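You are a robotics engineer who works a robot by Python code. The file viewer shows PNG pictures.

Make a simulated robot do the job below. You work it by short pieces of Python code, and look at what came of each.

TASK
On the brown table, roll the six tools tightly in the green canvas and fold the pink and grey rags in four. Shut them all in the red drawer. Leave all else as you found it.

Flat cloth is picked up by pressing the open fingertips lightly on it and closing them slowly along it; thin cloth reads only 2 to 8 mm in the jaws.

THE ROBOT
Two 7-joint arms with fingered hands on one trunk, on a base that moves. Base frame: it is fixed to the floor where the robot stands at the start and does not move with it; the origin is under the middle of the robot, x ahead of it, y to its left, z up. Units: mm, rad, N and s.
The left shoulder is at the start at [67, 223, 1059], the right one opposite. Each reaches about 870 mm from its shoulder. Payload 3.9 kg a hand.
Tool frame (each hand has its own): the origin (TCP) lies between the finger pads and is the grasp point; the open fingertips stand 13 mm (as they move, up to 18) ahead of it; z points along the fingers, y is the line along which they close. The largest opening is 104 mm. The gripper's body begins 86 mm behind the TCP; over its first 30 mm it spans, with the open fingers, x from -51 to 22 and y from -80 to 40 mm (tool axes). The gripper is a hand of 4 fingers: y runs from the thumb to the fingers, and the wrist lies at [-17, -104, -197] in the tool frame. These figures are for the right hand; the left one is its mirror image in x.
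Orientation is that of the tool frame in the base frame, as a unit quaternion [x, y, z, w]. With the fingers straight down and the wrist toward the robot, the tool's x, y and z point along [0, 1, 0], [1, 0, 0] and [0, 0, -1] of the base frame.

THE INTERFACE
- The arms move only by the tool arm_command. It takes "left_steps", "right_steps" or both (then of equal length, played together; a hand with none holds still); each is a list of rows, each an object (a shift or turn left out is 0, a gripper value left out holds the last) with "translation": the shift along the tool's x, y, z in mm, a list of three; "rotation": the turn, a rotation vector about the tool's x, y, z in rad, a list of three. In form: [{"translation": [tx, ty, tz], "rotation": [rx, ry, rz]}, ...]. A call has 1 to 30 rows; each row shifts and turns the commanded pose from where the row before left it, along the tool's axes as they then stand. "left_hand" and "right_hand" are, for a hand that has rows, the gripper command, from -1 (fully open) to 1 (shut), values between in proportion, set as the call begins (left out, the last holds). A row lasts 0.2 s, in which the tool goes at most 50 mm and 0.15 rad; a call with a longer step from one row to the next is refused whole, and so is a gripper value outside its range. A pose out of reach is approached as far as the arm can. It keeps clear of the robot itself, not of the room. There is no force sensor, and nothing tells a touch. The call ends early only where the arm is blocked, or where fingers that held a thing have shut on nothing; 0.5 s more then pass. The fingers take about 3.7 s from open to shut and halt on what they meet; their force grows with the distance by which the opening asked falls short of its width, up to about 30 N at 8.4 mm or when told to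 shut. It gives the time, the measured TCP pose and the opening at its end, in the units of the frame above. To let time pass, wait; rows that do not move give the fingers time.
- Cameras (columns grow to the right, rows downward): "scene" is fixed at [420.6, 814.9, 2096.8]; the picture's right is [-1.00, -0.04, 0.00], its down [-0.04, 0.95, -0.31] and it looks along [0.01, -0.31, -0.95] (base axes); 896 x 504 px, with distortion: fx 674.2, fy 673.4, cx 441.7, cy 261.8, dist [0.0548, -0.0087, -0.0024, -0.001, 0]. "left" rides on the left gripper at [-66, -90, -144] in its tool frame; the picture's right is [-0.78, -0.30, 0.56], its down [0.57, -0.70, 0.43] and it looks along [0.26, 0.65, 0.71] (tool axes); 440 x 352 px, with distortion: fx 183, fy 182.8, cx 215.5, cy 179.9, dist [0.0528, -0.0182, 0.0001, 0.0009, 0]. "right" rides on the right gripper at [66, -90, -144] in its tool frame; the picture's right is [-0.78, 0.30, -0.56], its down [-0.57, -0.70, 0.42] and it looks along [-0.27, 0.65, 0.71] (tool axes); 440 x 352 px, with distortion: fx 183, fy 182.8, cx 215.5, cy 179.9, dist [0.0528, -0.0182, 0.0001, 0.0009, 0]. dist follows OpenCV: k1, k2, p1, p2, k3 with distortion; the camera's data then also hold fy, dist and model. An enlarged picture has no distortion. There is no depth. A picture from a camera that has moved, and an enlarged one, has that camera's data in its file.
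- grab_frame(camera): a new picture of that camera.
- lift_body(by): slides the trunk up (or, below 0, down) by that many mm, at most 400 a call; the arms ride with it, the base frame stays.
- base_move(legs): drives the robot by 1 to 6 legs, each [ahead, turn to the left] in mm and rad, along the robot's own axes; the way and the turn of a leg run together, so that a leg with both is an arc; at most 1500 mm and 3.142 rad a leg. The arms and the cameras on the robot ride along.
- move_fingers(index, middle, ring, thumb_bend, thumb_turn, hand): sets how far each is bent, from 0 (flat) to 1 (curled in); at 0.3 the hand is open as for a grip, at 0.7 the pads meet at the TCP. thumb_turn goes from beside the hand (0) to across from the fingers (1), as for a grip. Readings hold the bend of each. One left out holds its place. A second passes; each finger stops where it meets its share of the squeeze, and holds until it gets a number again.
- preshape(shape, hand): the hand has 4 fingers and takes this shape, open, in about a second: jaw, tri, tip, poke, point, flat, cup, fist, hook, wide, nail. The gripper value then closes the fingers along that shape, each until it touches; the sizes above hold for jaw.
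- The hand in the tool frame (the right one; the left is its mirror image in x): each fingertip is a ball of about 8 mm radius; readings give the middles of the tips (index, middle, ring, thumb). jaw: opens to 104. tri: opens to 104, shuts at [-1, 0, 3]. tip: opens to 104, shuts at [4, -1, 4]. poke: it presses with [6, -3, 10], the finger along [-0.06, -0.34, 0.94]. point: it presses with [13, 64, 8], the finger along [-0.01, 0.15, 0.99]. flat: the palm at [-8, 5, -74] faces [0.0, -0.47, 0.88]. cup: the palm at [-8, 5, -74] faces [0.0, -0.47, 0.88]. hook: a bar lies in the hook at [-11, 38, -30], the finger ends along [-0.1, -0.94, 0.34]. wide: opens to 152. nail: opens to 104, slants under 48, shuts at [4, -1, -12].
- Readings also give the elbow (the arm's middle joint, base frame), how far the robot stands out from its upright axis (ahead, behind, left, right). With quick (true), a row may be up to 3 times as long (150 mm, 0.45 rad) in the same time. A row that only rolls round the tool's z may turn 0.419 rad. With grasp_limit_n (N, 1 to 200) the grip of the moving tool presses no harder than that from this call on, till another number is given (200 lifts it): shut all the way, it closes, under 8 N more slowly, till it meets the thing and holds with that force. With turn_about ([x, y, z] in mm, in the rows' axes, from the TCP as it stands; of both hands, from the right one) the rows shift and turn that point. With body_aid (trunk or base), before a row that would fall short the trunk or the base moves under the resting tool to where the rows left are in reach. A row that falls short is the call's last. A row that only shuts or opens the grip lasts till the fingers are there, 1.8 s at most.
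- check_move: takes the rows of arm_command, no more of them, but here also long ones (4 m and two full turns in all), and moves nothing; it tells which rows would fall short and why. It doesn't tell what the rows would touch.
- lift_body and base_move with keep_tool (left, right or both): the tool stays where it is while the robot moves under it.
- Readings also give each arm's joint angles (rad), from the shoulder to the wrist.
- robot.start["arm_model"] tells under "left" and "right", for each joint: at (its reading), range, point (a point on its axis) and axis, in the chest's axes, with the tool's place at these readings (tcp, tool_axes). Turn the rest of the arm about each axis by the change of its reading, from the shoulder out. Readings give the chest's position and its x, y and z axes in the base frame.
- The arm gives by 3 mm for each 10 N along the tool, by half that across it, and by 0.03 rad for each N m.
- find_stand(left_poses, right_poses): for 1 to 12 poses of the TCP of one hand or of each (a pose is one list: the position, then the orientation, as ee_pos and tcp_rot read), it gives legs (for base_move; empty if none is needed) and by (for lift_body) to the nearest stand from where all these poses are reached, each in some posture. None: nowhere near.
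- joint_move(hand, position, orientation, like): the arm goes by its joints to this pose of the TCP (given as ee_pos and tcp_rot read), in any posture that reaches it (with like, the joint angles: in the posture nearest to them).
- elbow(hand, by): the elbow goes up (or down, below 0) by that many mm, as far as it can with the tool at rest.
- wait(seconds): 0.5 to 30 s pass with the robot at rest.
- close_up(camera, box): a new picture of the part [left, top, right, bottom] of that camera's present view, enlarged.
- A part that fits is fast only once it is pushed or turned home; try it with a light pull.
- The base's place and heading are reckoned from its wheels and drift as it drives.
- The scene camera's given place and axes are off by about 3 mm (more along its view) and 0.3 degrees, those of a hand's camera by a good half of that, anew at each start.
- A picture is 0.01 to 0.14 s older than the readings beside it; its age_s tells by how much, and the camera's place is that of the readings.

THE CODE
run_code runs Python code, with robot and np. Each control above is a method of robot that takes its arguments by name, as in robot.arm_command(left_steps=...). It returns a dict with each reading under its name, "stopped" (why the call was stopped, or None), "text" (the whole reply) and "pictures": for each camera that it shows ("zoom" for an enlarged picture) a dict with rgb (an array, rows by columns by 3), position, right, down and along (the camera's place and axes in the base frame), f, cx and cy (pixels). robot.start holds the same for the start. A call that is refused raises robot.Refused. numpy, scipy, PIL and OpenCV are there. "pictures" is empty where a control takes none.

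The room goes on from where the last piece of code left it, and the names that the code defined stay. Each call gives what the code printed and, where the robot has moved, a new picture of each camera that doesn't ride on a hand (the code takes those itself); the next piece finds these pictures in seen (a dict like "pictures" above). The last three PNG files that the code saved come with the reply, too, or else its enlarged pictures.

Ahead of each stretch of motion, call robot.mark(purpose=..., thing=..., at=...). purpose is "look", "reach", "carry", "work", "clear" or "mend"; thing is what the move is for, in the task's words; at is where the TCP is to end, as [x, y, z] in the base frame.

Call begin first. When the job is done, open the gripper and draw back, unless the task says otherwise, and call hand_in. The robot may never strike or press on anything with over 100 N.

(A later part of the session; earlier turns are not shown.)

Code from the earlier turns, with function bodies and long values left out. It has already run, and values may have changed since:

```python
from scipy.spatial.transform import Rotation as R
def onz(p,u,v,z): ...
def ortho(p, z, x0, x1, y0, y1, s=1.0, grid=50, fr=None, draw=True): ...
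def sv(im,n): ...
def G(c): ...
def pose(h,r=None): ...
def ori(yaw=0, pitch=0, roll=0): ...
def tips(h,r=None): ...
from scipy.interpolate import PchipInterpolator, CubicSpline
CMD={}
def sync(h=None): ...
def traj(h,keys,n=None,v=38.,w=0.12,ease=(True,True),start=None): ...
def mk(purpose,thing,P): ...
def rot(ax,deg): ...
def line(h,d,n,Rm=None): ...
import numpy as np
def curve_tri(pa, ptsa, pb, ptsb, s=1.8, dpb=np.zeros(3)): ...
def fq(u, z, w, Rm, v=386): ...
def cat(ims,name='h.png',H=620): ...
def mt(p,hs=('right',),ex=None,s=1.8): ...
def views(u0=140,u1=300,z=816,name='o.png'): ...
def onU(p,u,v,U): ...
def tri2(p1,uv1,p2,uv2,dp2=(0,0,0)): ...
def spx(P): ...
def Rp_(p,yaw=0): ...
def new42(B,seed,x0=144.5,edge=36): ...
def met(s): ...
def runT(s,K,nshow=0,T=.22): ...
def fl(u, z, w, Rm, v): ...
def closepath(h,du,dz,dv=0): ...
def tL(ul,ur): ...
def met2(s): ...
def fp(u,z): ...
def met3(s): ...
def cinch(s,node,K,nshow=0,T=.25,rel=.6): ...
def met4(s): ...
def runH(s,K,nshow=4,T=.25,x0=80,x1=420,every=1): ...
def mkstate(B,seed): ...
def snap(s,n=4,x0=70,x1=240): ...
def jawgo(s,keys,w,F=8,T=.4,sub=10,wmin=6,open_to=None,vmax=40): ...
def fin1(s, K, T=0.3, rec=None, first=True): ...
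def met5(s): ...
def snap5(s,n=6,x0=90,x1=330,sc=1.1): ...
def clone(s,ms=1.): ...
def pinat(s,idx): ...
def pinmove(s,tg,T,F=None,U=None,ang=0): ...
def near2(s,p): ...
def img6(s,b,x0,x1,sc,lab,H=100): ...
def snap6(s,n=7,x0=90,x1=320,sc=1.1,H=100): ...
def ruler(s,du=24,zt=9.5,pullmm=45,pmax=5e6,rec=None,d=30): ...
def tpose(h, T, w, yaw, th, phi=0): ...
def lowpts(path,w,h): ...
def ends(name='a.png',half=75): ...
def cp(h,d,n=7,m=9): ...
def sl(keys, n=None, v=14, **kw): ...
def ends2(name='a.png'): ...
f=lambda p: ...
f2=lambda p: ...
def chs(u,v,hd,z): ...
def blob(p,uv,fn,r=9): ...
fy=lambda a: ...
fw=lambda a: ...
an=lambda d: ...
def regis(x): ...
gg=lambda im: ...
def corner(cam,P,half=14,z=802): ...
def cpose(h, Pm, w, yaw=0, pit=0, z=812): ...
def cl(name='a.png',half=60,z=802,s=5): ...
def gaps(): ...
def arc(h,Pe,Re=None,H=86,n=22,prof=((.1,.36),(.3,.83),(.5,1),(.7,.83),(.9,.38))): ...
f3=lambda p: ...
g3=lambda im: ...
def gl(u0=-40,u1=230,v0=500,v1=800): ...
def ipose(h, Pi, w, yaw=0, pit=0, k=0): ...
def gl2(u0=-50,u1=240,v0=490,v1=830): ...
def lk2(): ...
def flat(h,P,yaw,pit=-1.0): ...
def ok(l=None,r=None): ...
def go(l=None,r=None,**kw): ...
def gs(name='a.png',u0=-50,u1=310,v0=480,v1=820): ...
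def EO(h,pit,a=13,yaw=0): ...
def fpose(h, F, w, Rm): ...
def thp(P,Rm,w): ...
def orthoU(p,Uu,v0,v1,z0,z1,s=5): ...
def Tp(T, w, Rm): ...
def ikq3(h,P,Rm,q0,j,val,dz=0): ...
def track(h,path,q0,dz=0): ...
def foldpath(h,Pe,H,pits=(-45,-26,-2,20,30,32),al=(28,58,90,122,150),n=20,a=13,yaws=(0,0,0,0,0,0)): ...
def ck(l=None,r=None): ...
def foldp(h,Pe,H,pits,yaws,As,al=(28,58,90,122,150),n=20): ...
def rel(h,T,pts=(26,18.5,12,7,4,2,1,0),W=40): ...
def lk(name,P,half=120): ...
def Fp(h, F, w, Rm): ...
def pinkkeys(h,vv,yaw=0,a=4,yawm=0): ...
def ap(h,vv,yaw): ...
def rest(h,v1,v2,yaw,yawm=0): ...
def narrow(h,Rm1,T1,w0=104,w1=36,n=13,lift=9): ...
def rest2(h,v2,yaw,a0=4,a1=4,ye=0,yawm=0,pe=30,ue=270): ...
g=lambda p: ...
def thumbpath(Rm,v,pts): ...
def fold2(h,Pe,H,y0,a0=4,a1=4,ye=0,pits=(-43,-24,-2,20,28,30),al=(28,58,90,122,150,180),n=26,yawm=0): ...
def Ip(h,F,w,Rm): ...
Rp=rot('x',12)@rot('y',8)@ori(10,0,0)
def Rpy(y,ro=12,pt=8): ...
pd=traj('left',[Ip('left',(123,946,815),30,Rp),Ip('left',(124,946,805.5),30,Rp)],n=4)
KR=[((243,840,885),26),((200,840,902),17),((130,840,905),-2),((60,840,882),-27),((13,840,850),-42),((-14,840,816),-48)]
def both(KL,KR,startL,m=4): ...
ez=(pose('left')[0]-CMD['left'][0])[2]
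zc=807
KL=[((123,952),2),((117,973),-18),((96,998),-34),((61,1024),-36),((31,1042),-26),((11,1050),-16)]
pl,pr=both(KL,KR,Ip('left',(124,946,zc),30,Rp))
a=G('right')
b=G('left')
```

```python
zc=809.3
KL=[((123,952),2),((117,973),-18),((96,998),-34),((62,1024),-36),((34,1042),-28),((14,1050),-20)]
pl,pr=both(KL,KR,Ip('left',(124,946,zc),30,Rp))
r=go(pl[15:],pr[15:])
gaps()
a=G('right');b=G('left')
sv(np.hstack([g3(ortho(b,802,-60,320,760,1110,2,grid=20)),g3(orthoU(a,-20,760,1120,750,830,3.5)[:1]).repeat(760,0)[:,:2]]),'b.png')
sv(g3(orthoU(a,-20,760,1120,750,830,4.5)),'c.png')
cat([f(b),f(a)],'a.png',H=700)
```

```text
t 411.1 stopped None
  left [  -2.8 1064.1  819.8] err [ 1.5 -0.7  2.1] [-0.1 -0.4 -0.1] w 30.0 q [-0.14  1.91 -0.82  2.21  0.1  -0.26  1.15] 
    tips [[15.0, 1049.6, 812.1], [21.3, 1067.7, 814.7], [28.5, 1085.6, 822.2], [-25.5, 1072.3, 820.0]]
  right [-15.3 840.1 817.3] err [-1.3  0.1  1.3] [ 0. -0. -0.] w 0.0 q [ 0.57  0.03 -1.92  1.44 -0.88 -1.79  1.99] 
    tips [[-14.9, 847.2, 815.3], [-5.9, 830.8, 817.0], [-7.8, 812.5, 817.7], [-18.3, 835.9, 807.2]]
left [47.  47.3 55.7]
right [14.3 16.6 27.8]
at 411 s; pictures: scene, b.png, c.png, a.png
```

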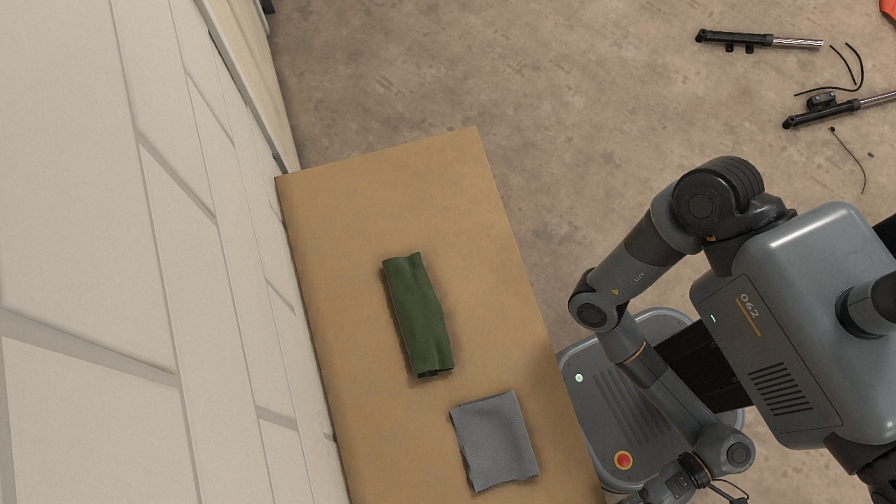

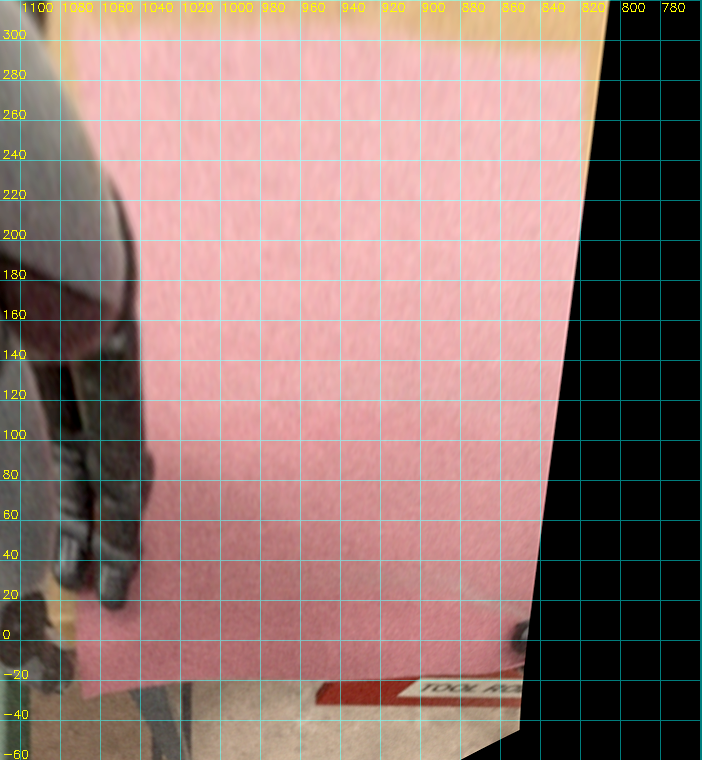

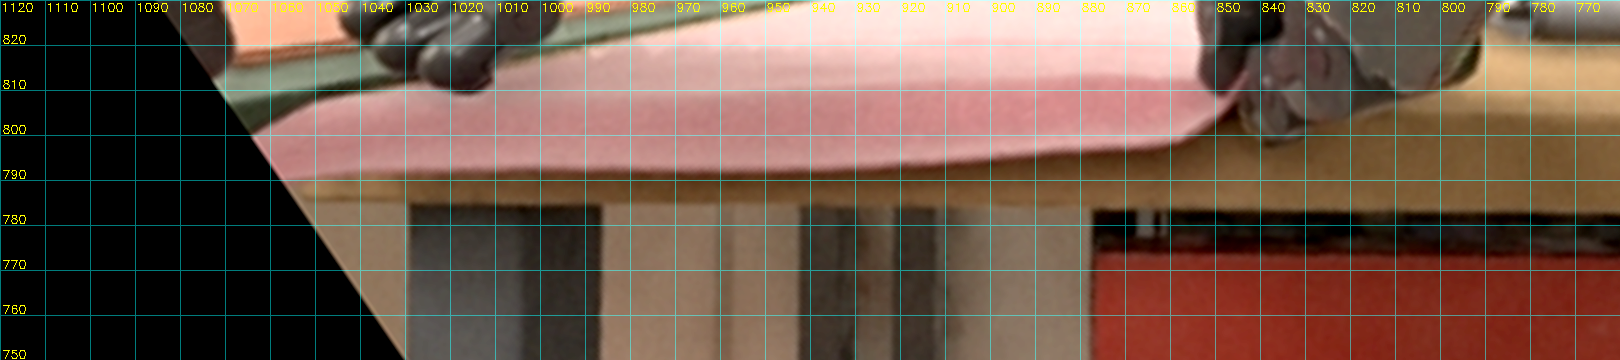

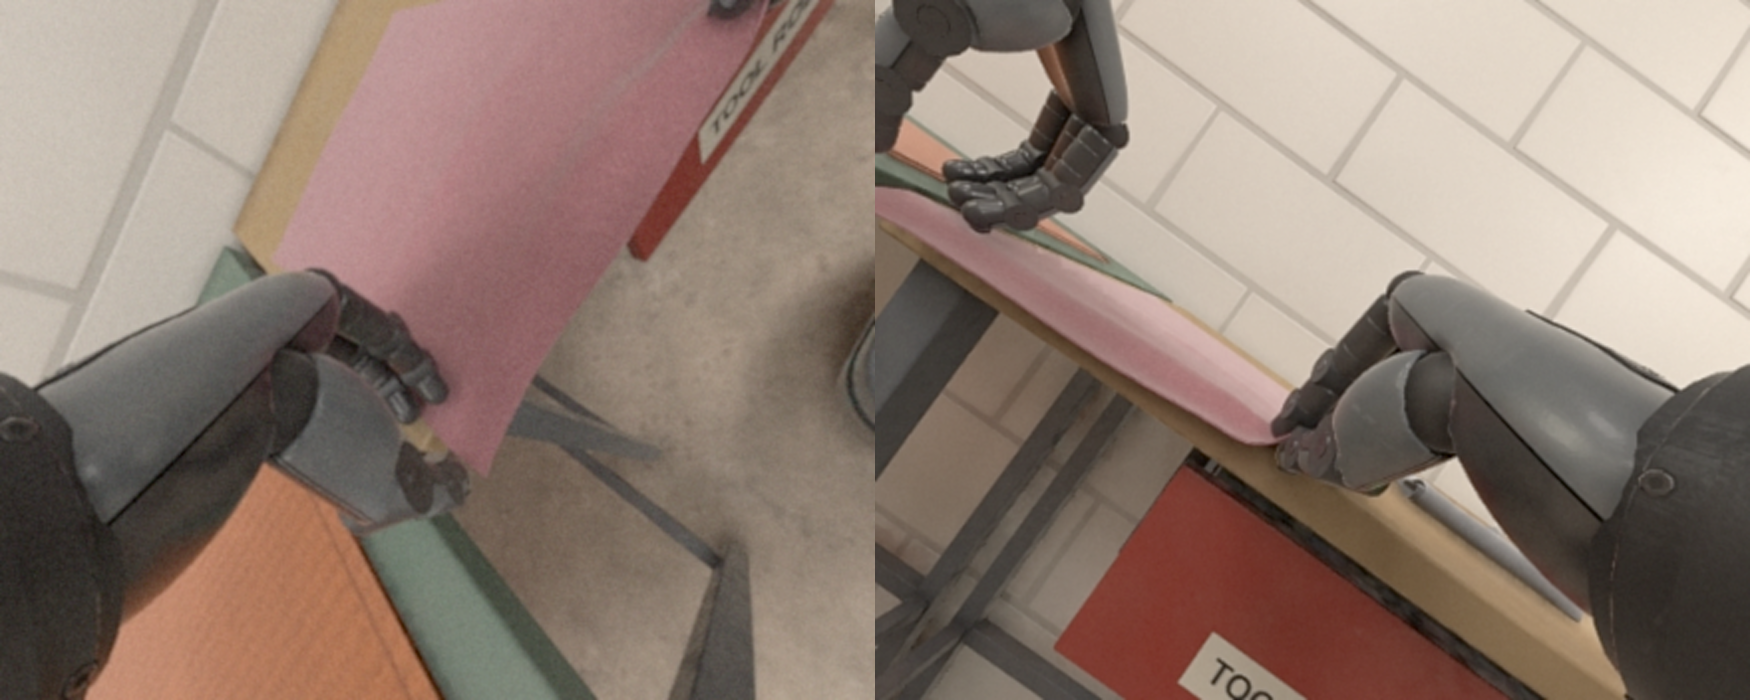

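```python
RmL,RmR=EO('left',-48,4,5),EO('right',-48,4,7)
p1=line('right',[-10,0,-3],3)
Pl,Rl_=CMD['left']
kl=[(Pl+[-2,-3,16],Rl_),(np.array([-28,1046,836.]),EO('left',-15,0,-6)),Tp((-58,1036,800),52,EO('left',-40,4,3)),Tp((-50,1035,764),52,RmL)]
pl=traj('left',kl,v=26)
n=len(pl)
pr=traj('right',[Tp((-38,838,793),22,EO('right',-48,6,7)),Tp((-46,838,772),52,RmR),Tp((-44,839,767),52,RmR)],n=n,start=p1[-1])
for i,((P,Rm),(Q,Qm)) in enumerate(zip(pl,pr)):
    w=min(52,30+5.6*(i+1));w2=min(52,5.6*(i+1));print(thp(P,Rm,w).round(0),(P+Rm@[0,w/2+8,4]).round(0),thp(Q,Qm,w2).round(0),(Q+Qm@[0,w2/2+8,4]).round(0))
L3=[CMD['left']]*3
print(n,ck(L3+pl,p1+pr))
for ym in (0,-10,-18,10):
  print(ym,ck(L3+pl+[Tp((-11,1035,762),52,RmL)]+rest2('left',1037,5,yawm=ym),p1+pr+[Tp((-11,839,767),52,RmR)]+rest2('right',838,7,a1=8)))
```

```text
[ -31. 1072.  830.] [  19. 1056.  821.] [-30. 839. 802.] [-15. 842. 818.]
[ -40. 1066.  835.] [  15. 1049.  829.] [-33. 838. 800.] [-14. 843. 820.]
[ -49. 1061.  833.] [  13. 1046.  832.] [-36. 838. 797.] [-13. 843. 821.]
[ -56. 1057.  830.] [  11. 1045.  835.] [-38. 838. 794.] [-11. 844. 822.]
[ -60. 1052.  827.] [   8. 1044.  839.] [-40. 838. 790.] [ -9. 844. 823.]
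[ -61. 1048.  823.] [   5. 1042.  842.] [-42. 838. 786.] [ -7. 844. 823.]
[ -62. 1043.  818.] [   2. 1039.  845.] [-43. 838. 782.] [ -5. 845. 823.]
[ -61. 1040.  812.] [  -0. 1038.  845.] [-44. 838. 778.] [ -3. 846. 823.]
[ -59. 1037.  805.] [  -3. 1036.  845.] [-46. 838. 773.] [ -0. 846. 822.]
[ -56. 1036.  792.] [  -4. 1036.  838.] [-45. 838. 770.] [  1. 847. 820.]
[ -52. 1035.  773.] [  -3. 1036.  822.] [-44. 839. 768.] [  2. 847. 818.]
[ -50. 1035.  764.] [  -3. 1036.  814.] [-44. 839. 767.] [  3. 847. 817.]
12 OK
0 OK
-10 OK
-18 OK
10 OK
at 411 s; pictures: scene
```

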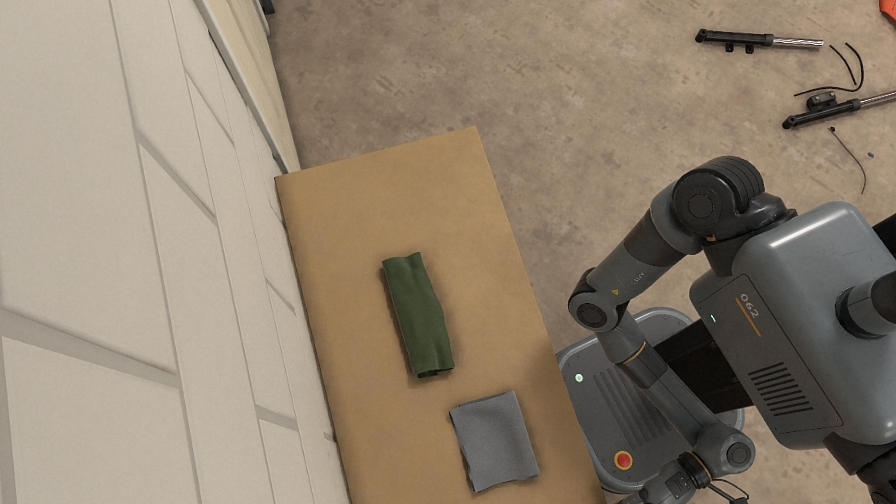

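```python
mk('mend','pink rag',pr[-1][0])
r=go(None,p1,quiet=True)
if r['stopped']: sync('right')
kl[-1]=Tp((-50,1035,768),52,RmL)
pl=traj('left',kl,v=26);pr=traj('right',[Tp((-38,838,793),22,EO('right',-48,6,7)),Tp((-46,838,772),52,RmR),Tp((-44,839,767),52,RmR)],n=len(pl))
r=go(pl,pr,lw=52,rw=52)
if r and r['stopped']: sync()
a=G('right');b=G('left')
sv(np.vstack([g3(orthoU(p,-18,760,1120,745,830,4.5)) for p in (b,a)]),'b.png')
print(b['position'],a['position'])
cat([f(b),f(a)],'a.png',H=700)
```

```text
t 415.9 stopped None
  left [ -28.4 1035.9  795.8] err [0.1 0.2 0.1] [ 0.1 -0.2  0.2] w 51.5 q [-0.87  0.46 -0.07  1.91  0.03  0.5   0.34] 
    tips [[-3.0, 1026.6, 818.1], [-3.4, 1048.3, 818.1], [-6.4, 1069.0, 821.3], [-49.1, 1035.2, 767.7]]
  right [-23.3 842.5 794.3] err [-0.5 -0.3 -0.4] [-0.1 -0.2  0.4] w 51.5 q [ 0.35 -0.01 -1.78  1.27 -1.09 -1.69  1.95] 
    tips [[-0.0, 857.2, 816.8], [4.3, 836.6, 817.1], [4.9, 815.1, 819.6], [-44.0, 838.3, 765.6]]
[-193.52  966.78  825.2 ] [-200.18  873.82  824.3 ]
at 416 s; pictures: scene, b.png, a.png
```

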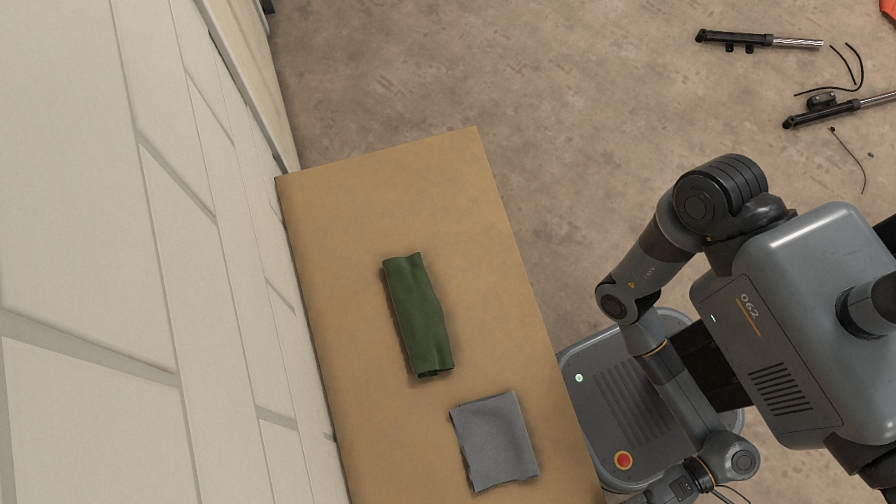

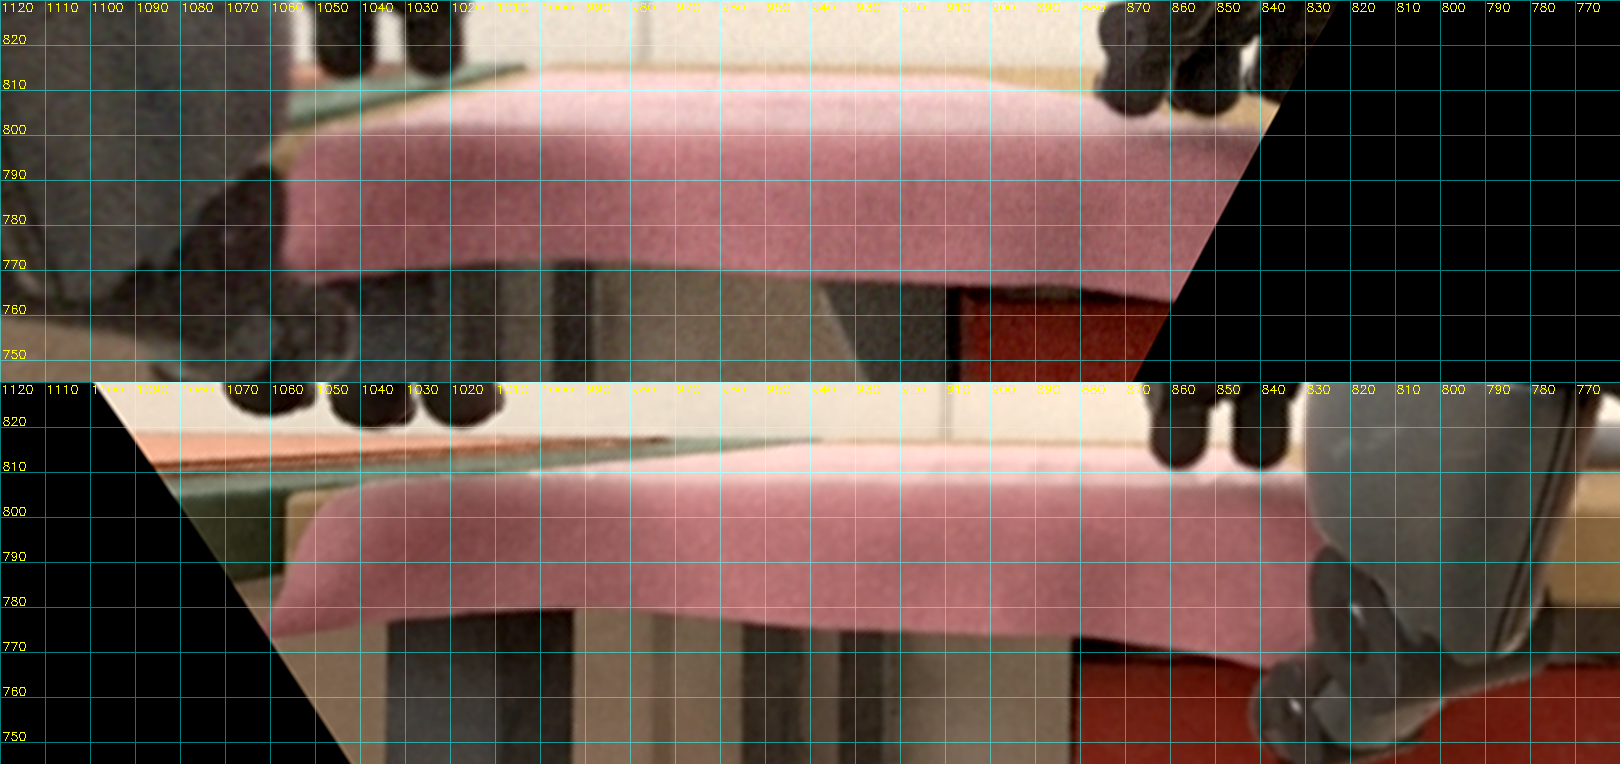

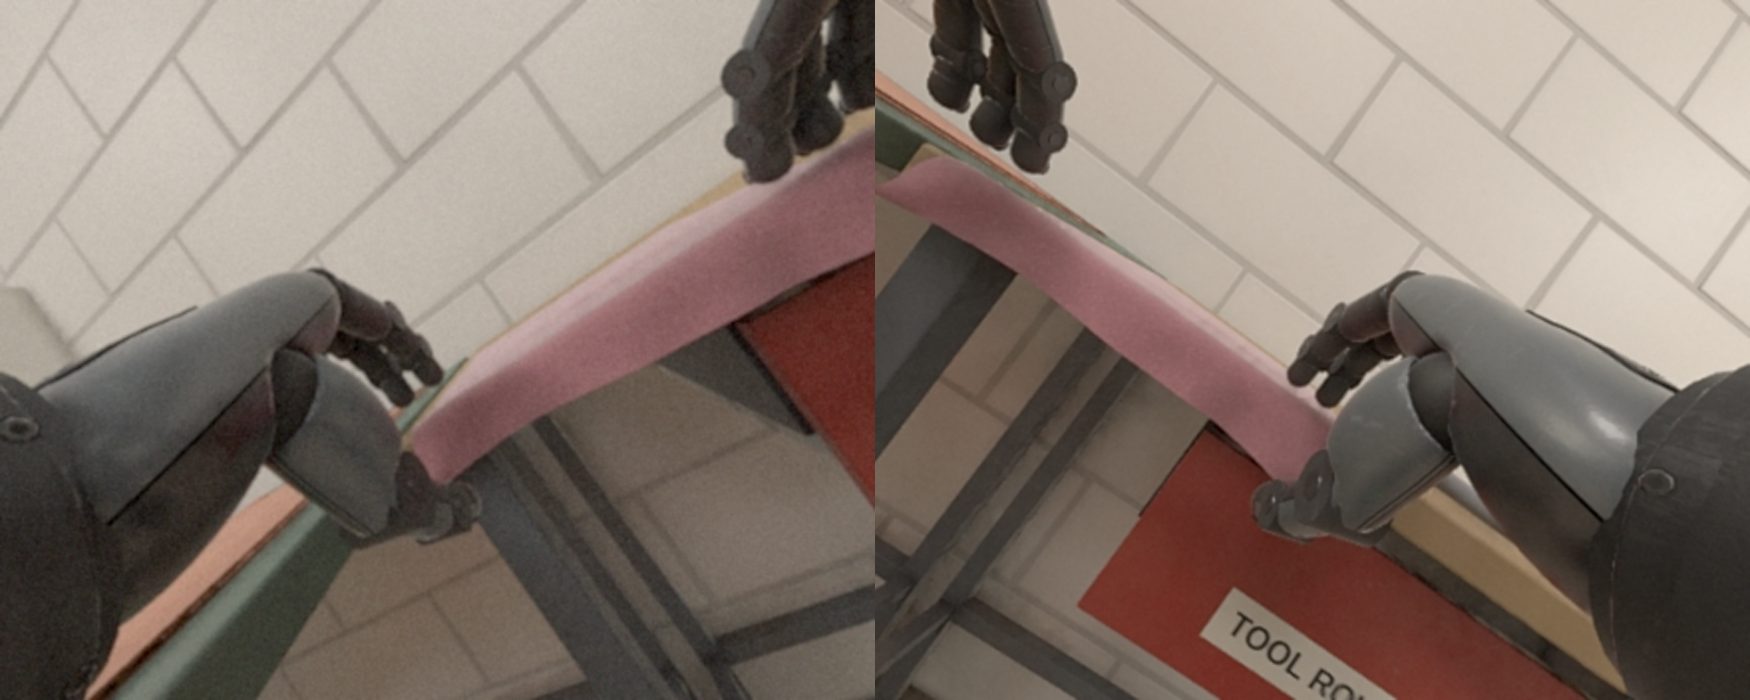

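```python
RmL,RmR=EO('left',-53,4,5),EO('right',-53,4,7)
W=64
kl=[Tp((-44,1033,756),60,RmL),Tp((-25,1032,754),W,RmL),Tp((-6,1032,754.5),W,RmL)]
kr=[Tp((-42,838,755),60,RmR),Tp((-25,838,752.5),W,RmR),Tp((-4,838,753),W,RmR)]
pl=traj('left',kl,n=7);pr=traj('right',kr,n=7)
for (P,Rm),(Q,Qm) in zip(pl,pr): print(thp(P,Rm,W).round(0),(P+Rm@[0,W/2+8,4]).round(0),thp(Q,Qm,W).round(0),(Q+Qm@[0,W/2+8,4]).round(0))
print(ck(pl,pr))
r=go(pl,pr,lw=W,rw=W)
if r and r['stopped']: sync()
a=G('right');b=G('left')
sv(np.vstack([g3(orthoU(p,-18,760,1120,735,820,4.5)) for p in (b,a)]),'b.png')
b,a=ends('a.png',60)
```

```text
[ -53. 1035.  762.] [   1. 1036.  822.] [-47. 838. 761.] [  6. 848. 821.]
[ -51. 1034.  758.] [   1. 1035.  820.] [-46. 838. 757.] [  5. 847. 819.]
[ -44. 1033.  754.] [   5. 1034.  818.] [-42. 838. 753.] [  7. 847. 817.]
[ -32. 1032.  754.] [  18. 1033.  818.] [-30. 838. 753.] [ 19. 847. 816.]
[ -19. 1032.  754.] [  31. 1033.  818.] [-17. 838. 753.] [ 32. 847. 816.]
[ -10. 1032.  754.] [  40. 1033.  818.] [ -8. 838. 753.] [ 41. 847. 817.]
[  -6. 1032.  754.] [  44. 1033.  818.] [ -4. 838. 753.] [ 45. 847. 817.]
OK
t 417.8 stopped None
  left [  16.3 1032.7  788.2] err [-0.4  0.1 -0.6] [ 0.  -0.1  0.1] w 61.4 q [-0.72  0.4  -0.09  1.8   0.01  0.54  0.31] 
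    tips [[43.2, 1023.0, 817.5], [42.4, 1044.3, 816.6], [39.5, 1065.4, 820.0], [-6.0, 1032.2, 754.0]]
  right [ 17.6 842.6 786.8] err [-0.7  0.5 -0.5] [0.1 0.  0.2] w 62.7 q [ 0.35 -0.01 -1.71  1.16 -1.18 -1.62  2.02] 
    tips [[41.1, 857.2, 815.9], [45.9, 836.5, 816.1], [47.6, 814.6, 819.8], [-4.2, 838.6, 752.7]]
at 418 s; pictures: scene, b.png, a.png
```

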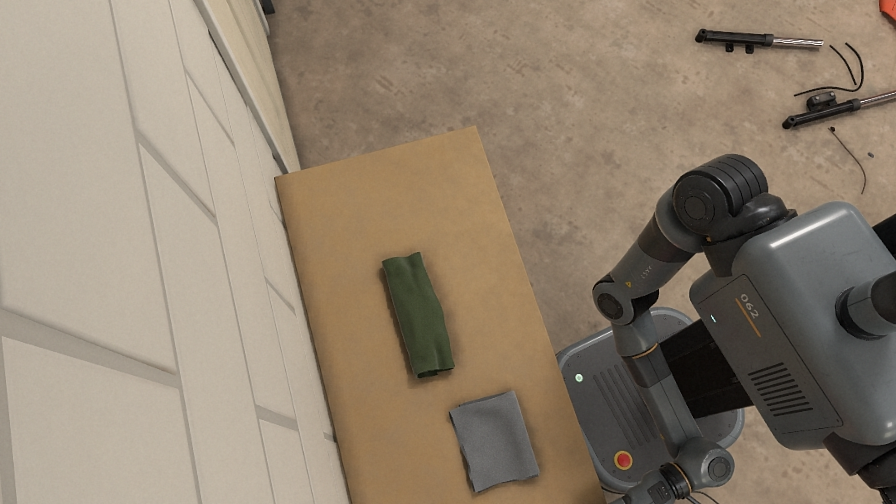

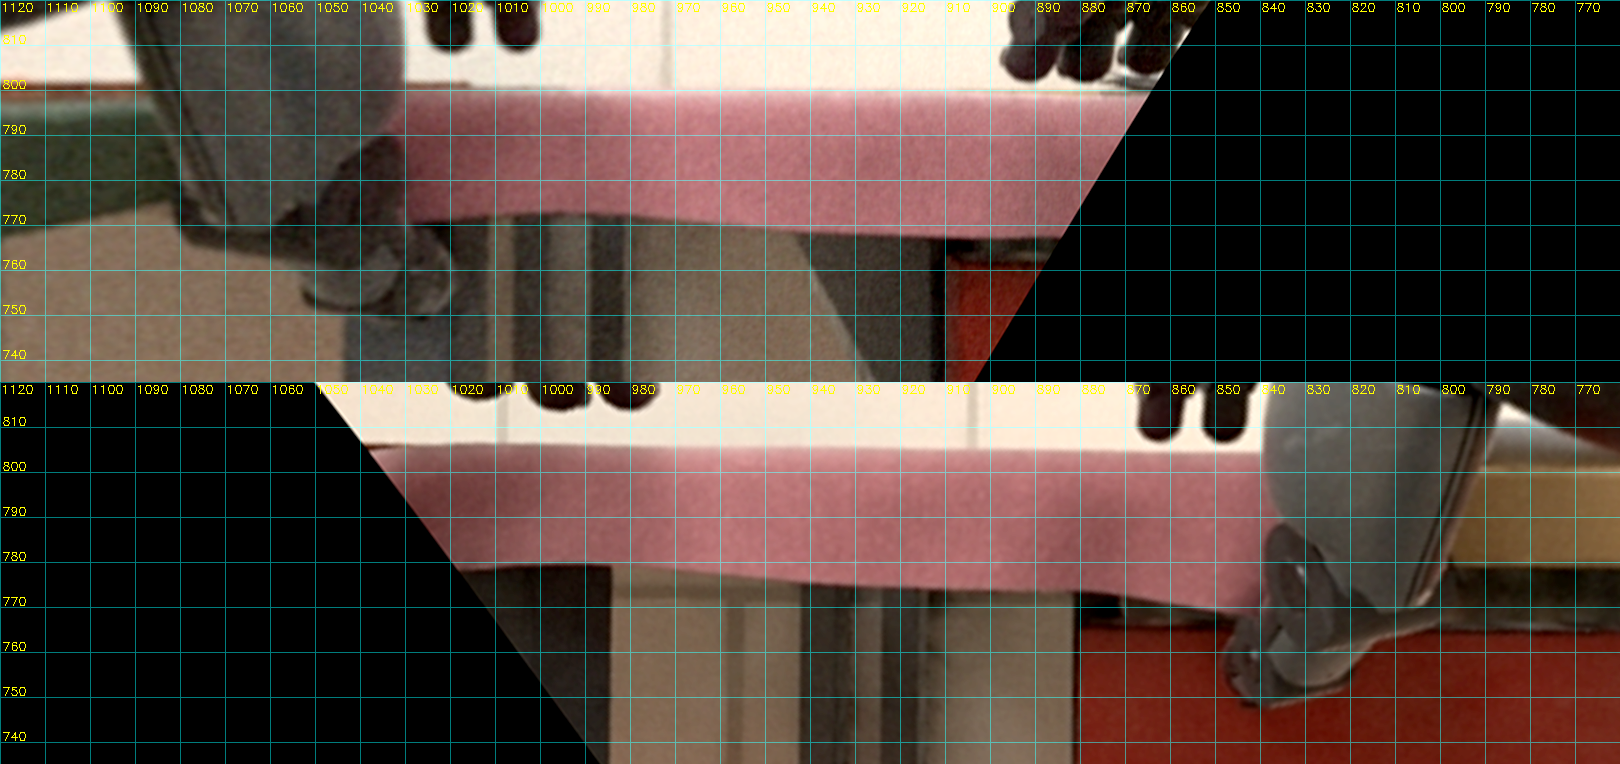

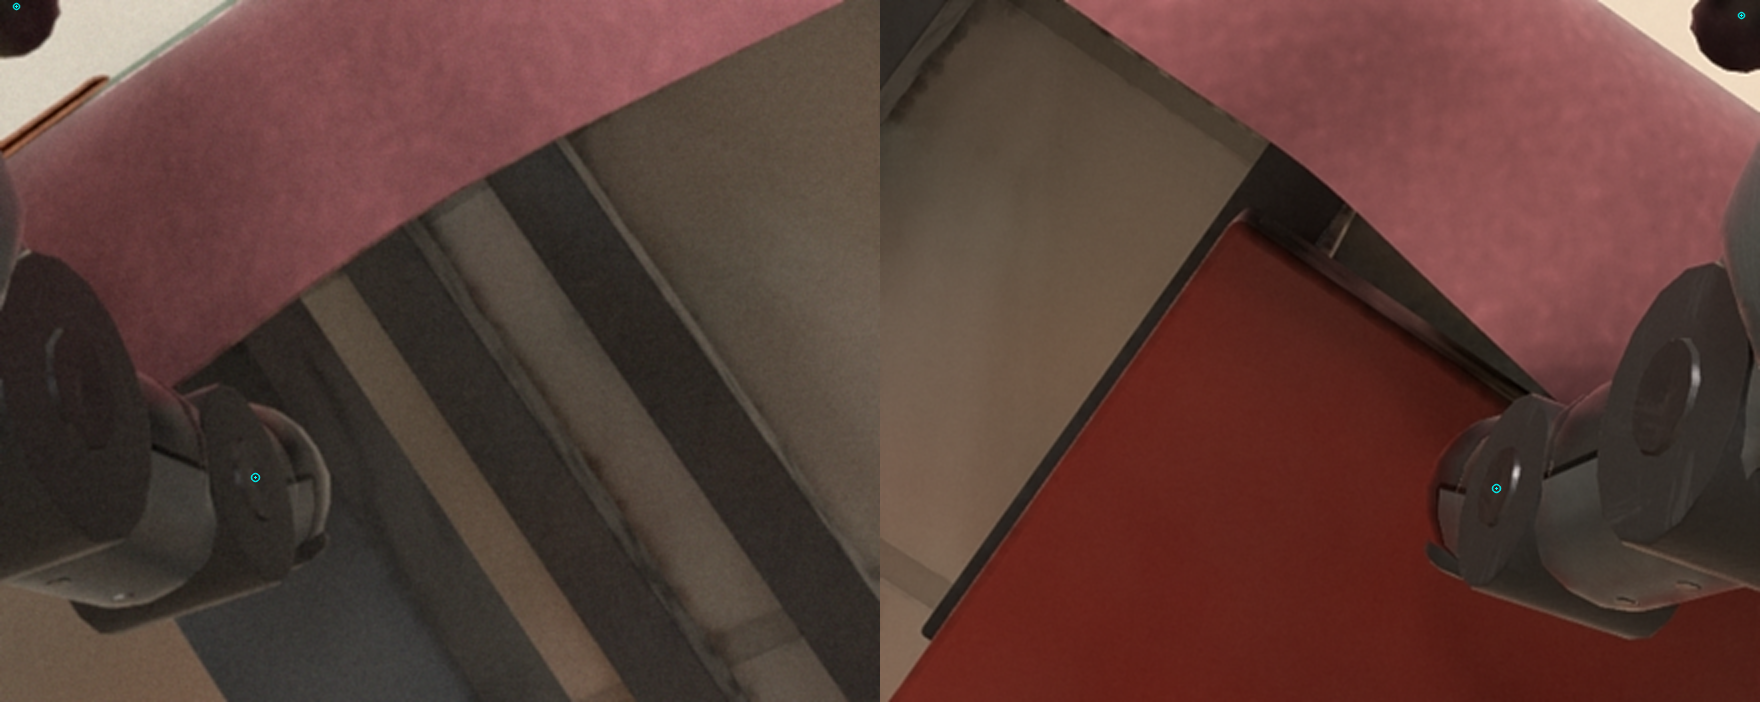

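```python
pl=traj('left',[Tp((u,1032,z),62,RmL) for u,z in ((-6,760.5),(-10,765),(-14.5,771.5),(-17.5,781))],n=7)
pr=traj('right',[Tp((u,838,z),63,RmR) for u,z in ((-4,759),(-10,765),(-16.5,772.5),(-21,783))],n=7)
r=go(pl,pr)
a=G('right');b=G('left')
sv(np.vstack([g3(orthoU(p,-28,760,1120,750,835,4.5)) for p in (b,a)]),'b.png')
b,a=ends('a.png',60)
```

```text
t 419.6 stopped None
  left [   4.5 1033.   814.7] err [-0.1  0.4  0.2] [ 0.  -0.1  0.1] w 61.4 q [-0.8   0.42 -0.06  1.9   0.    0.51  0.34] 
    tips [[31.3, 1023.3, 844.0], [30.6, 1044.6, 843.1], [27.7, 1065.8, 846.5], [-17.8, 1032.5, 780.5]]
  right [ -0.  842.5 817.3] err [-1.   0.5  0.4] [0.1 0.  0.2] w 62.7 q [ 0.34  0.01 -1.71  1.29 -1.2  -1.66  1.92] 
    tips [[23.5, 857.1, 846.4], [28.3, 836.4, 846.6], [29.9, 814.5, 850.3], [-21.8, 838.5, 783.2]]
at 420 s; pictures: scene, b.png, a.png
```

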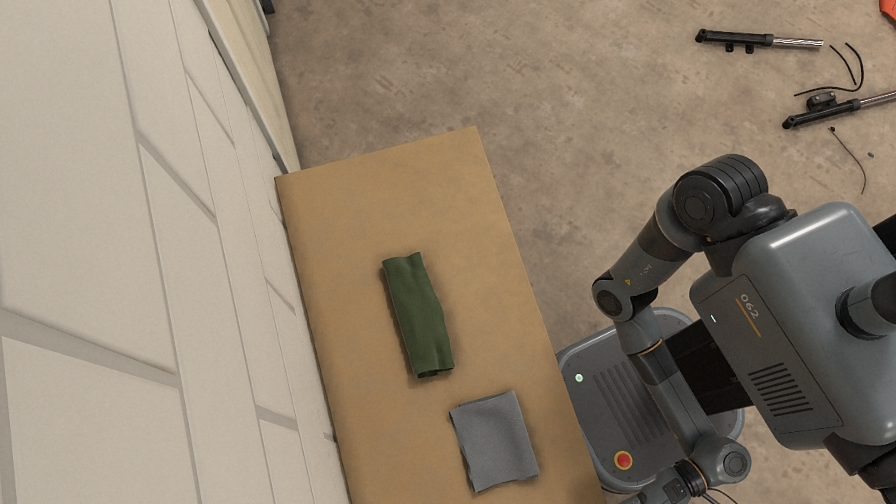

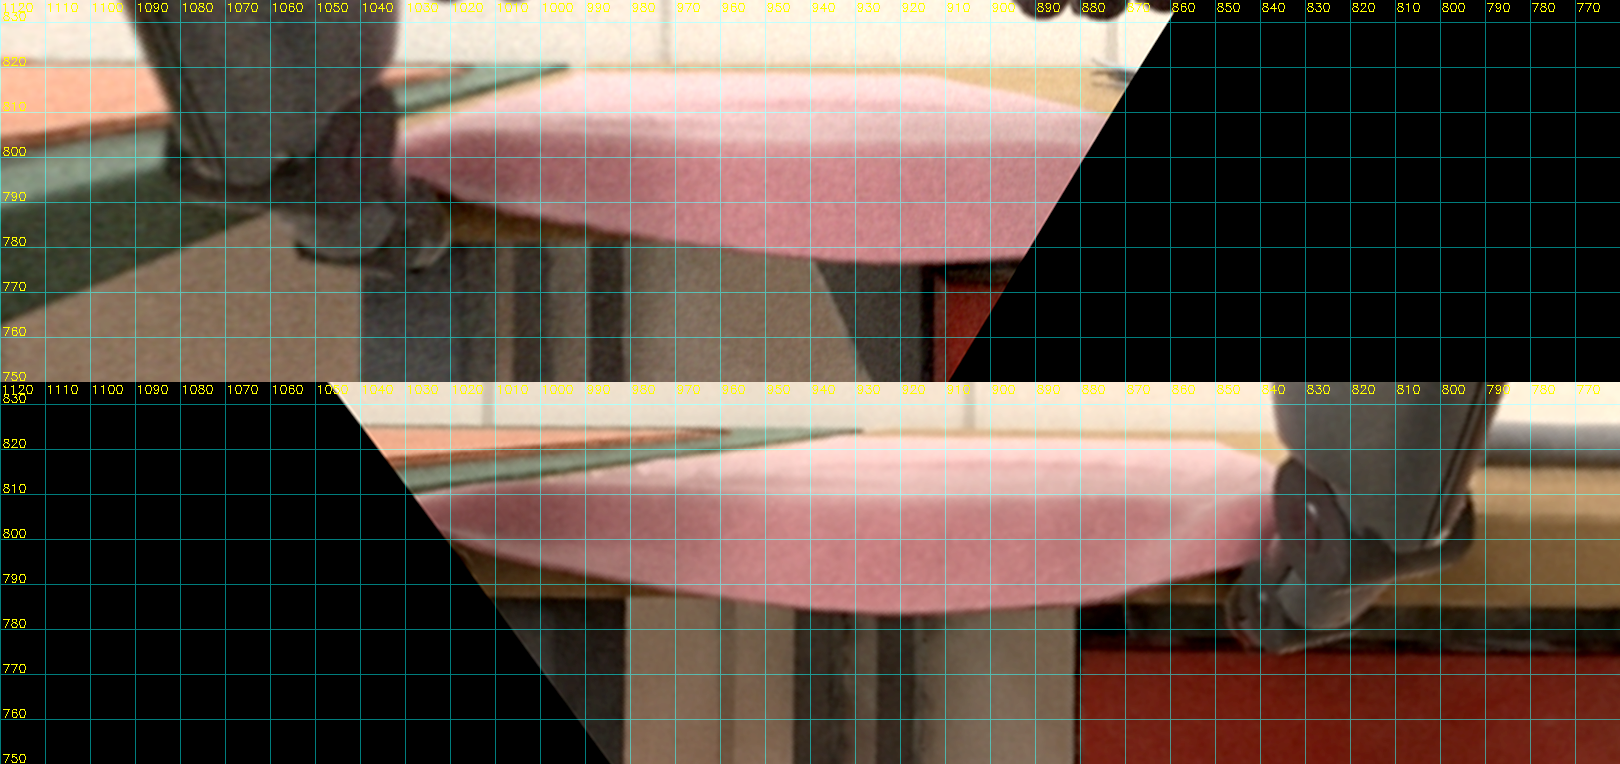

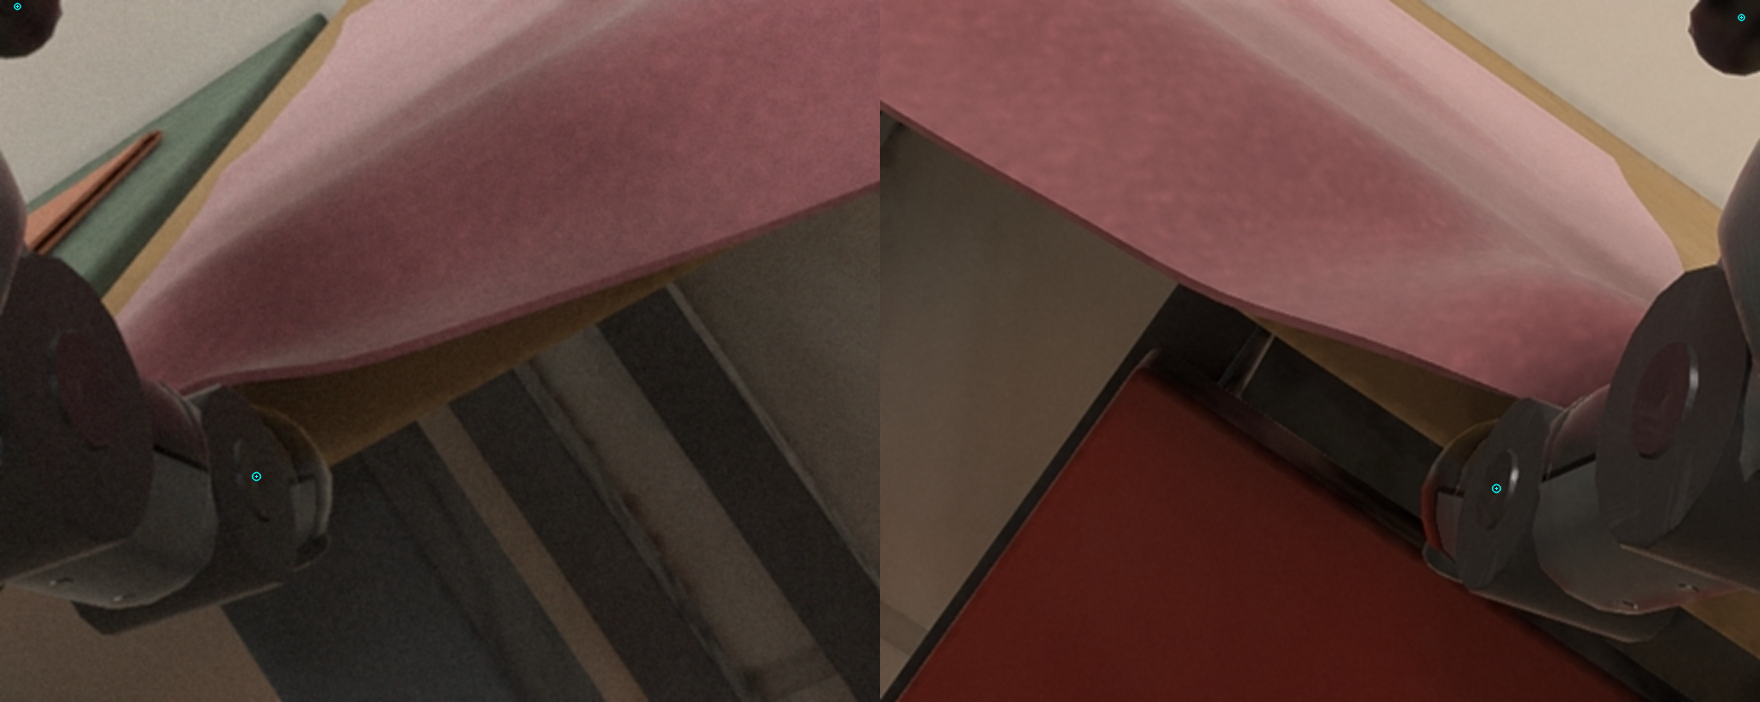

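```python
def liftclose(Rm,v,T0,T1,w0,w1,n):
    out=[]
    for i in range(n):
        s=min(1,(i+1)/(n*.65));s=np.sin(s*np.pi/2);w=max(w1,w0-5.6*(i+1))
        out.append(Tp((T0[0]+(T1[0]-T0[0])*s,v,T0[1]+(T1[1]-T0[1])*s),w,Rm))
    return out
pl=liftclose(RmL,1032,(-17.5,781),(-20,795),62,22,8);pr=liftclose(RmR,838,(-21,783),(-26,801),63,22,8)
r=go(pl,pr,lw=22,rw=22)
if r and r['stopped']: sync()
a=G('right');b=G('left')
sv(np.vstack([g3(orthoU(p,-30,760,1120,760,845,4.5)) for p in (b,a)]),'b.png')
b,a=ends('a.png',50)
```

```text
t 421.7 stopped None
  left [ -10.2 1032.6  812.1] err [-0.2  0.3 -0.4] [ 0.  -0.1  0.1] w 22.1 q [-0.83  0.42 -0.06  1.9   0.    0.55  0.33] 
    tips [[4.4, 1024.3, 825.4], [4.1, 1044.2, 823.7], [-0.4, 1063.8, 827.5], [-19.0, 1032.3, 794.7]]
  right [-17.  839.9 818.9] err [-0.9  0.   0.4] [ 0.1 -0.1  0.3] w 21.4 q [ 0.32  0.   -1.73  1.3  -1.22 -1.68  1.91] 
    tips [[-4.4, 849.8, 831.1], [-1.1, 832.0, 831.8], [0.7, 811.8, 833.0], [-26.3, 837.9, 800.7]]
at 422 s; pictures: scene, b.png, a.png
```

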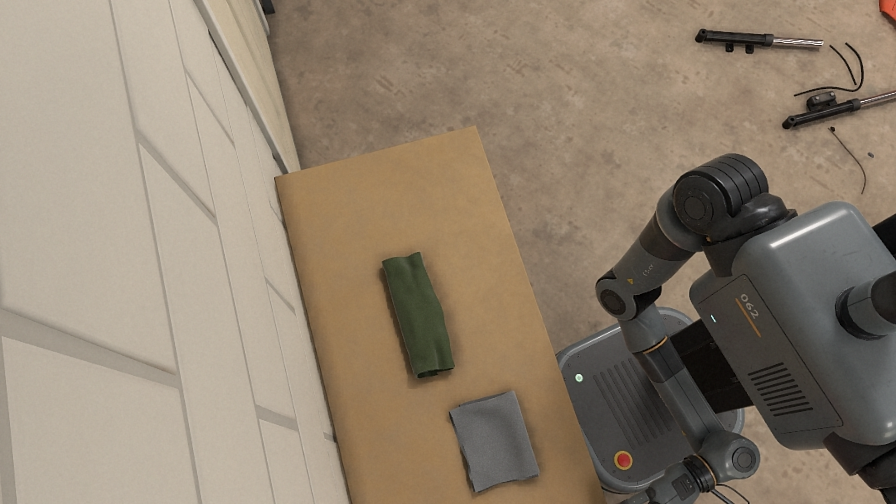

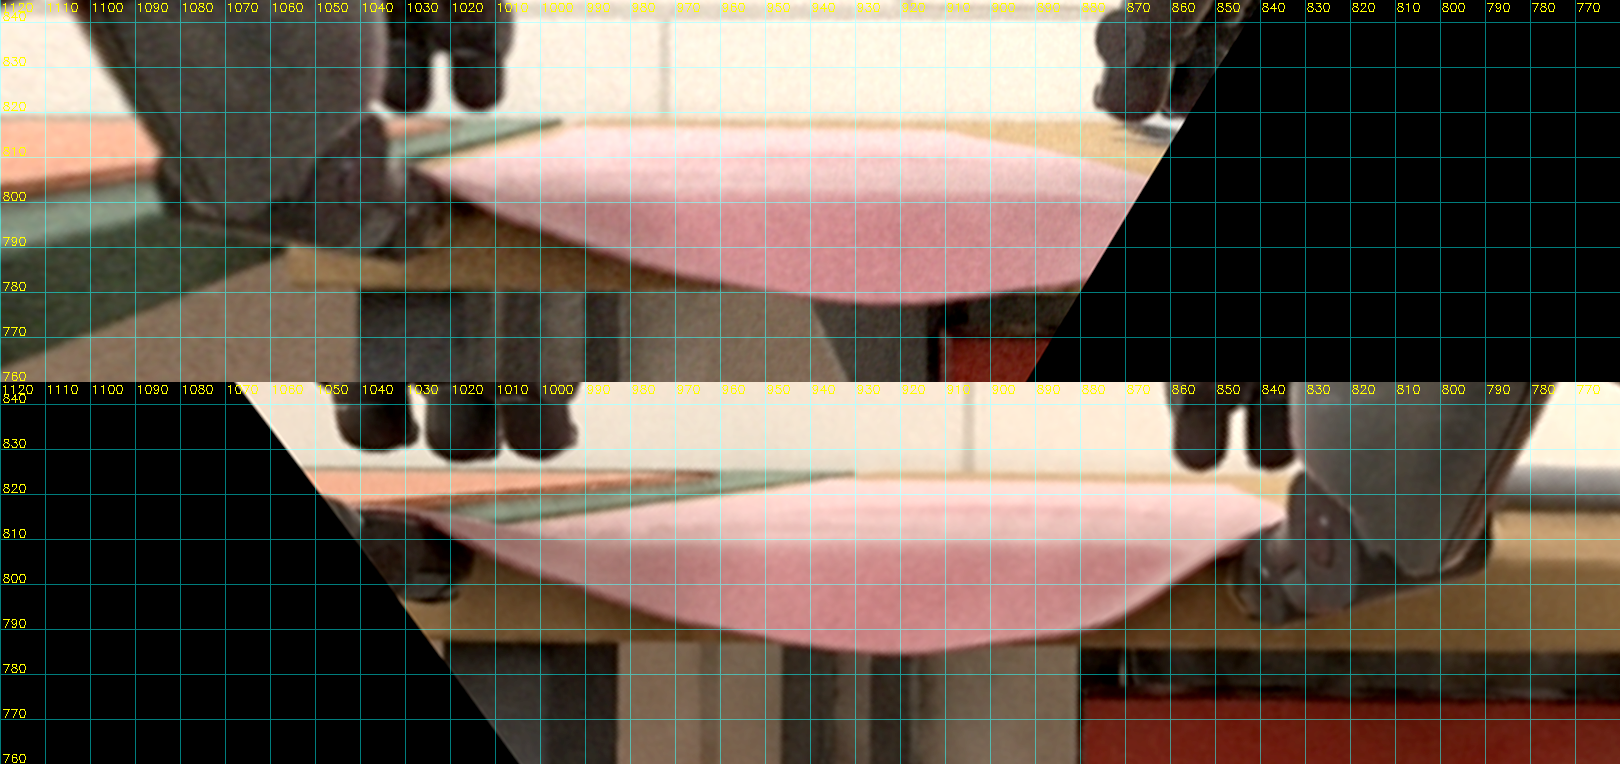

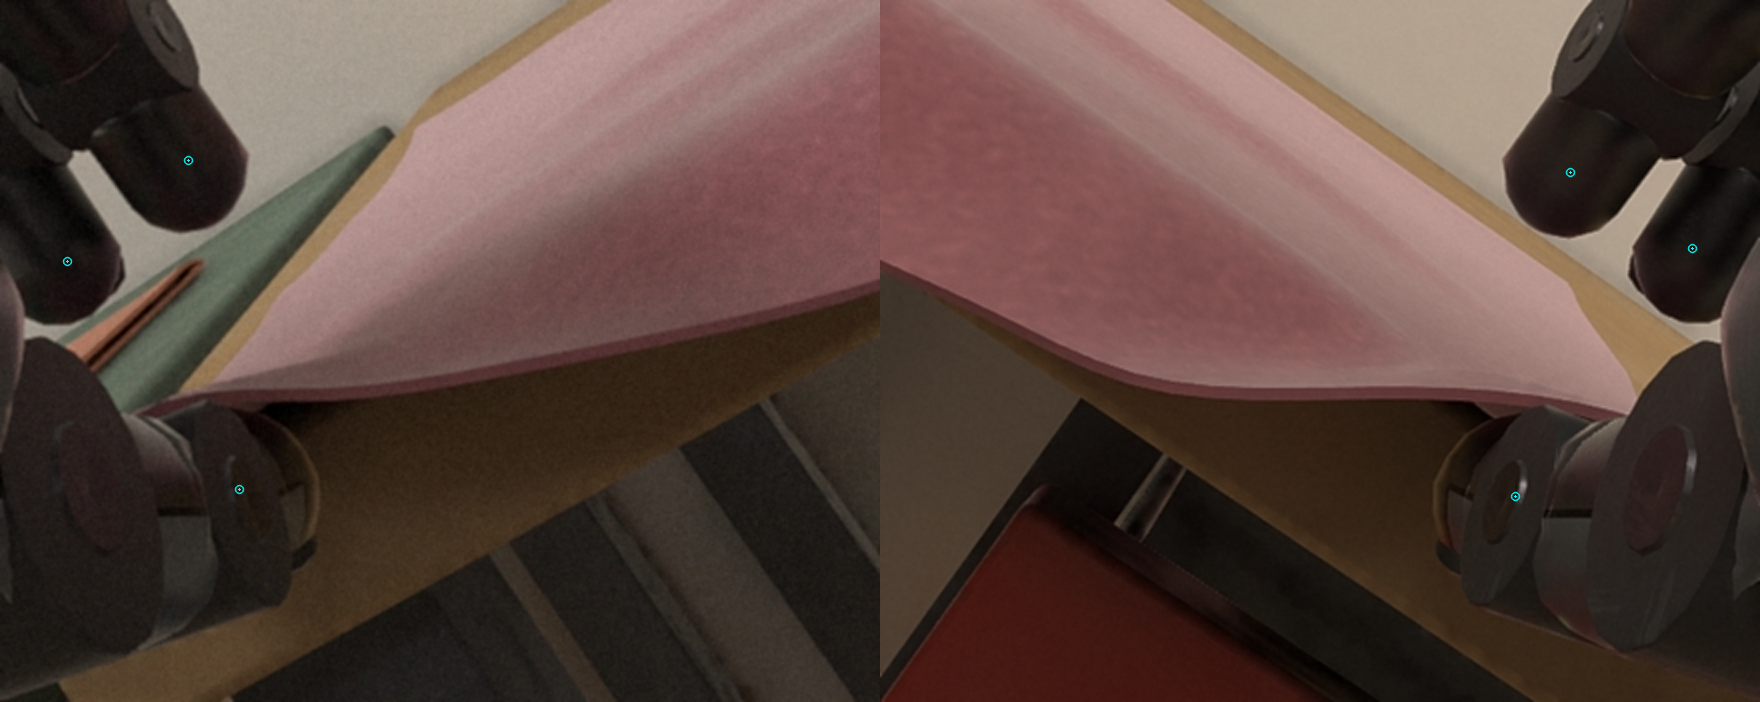

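```python
eL=Tp((-18,1032,796),0,RmL);eR=Tp((-23,838,802),0,RmR)
pl=traj('left',[eL],n=4)+[eL]*2;pr=traj('right',[eR],n=4)+[eR]*2
r=go(pl,pr,lw=0,rw=0,grasp_limit_n=11)
if r and r['stopped']: sync()
gaps()
a=G('right');b=G('left')
sv(np.vstack([g3(orthoU(p,-30,760,1120,760,845,4.5)) for p in (b,a)]),'b.png')
b,a=ends('a.png',50)
```

```text
t 423.3 stopped None
  left [ -14.7 1032.9  804.2] err [-0.1  0.8 -0.5] [ 0.  -0.1  0.1] w 0.0 q [-0.83  0.41 -0.07  1.87  0.    0.57  0.33] 
    tips [[-6.6, 1025.8, 807.1], [-7.4, 1044.4, 804.0], [-14.5, 1061.8, 804.4], [-17.1, 1032.7, 793.8]]
  right [-20.3 838.4 810.9] err [-0.7 -0.2  0.2] [ 0.1 -0.1  0.3] w 0.0 q [ 0.31  0.   -1.74  1.27 -1.23 -1.68  1.93] 
    tips [[-14.0, 847.0, 812.9], [-11.6, 828.3, 811.5], [-15.4, 810.0, 811.2], [-22.2, 836.8, 800.9]]
left [18.3 18.3 31.1]
right [17.8 17.2 29.5]
at 425 s; pictures: scene, b.png, a.png
```

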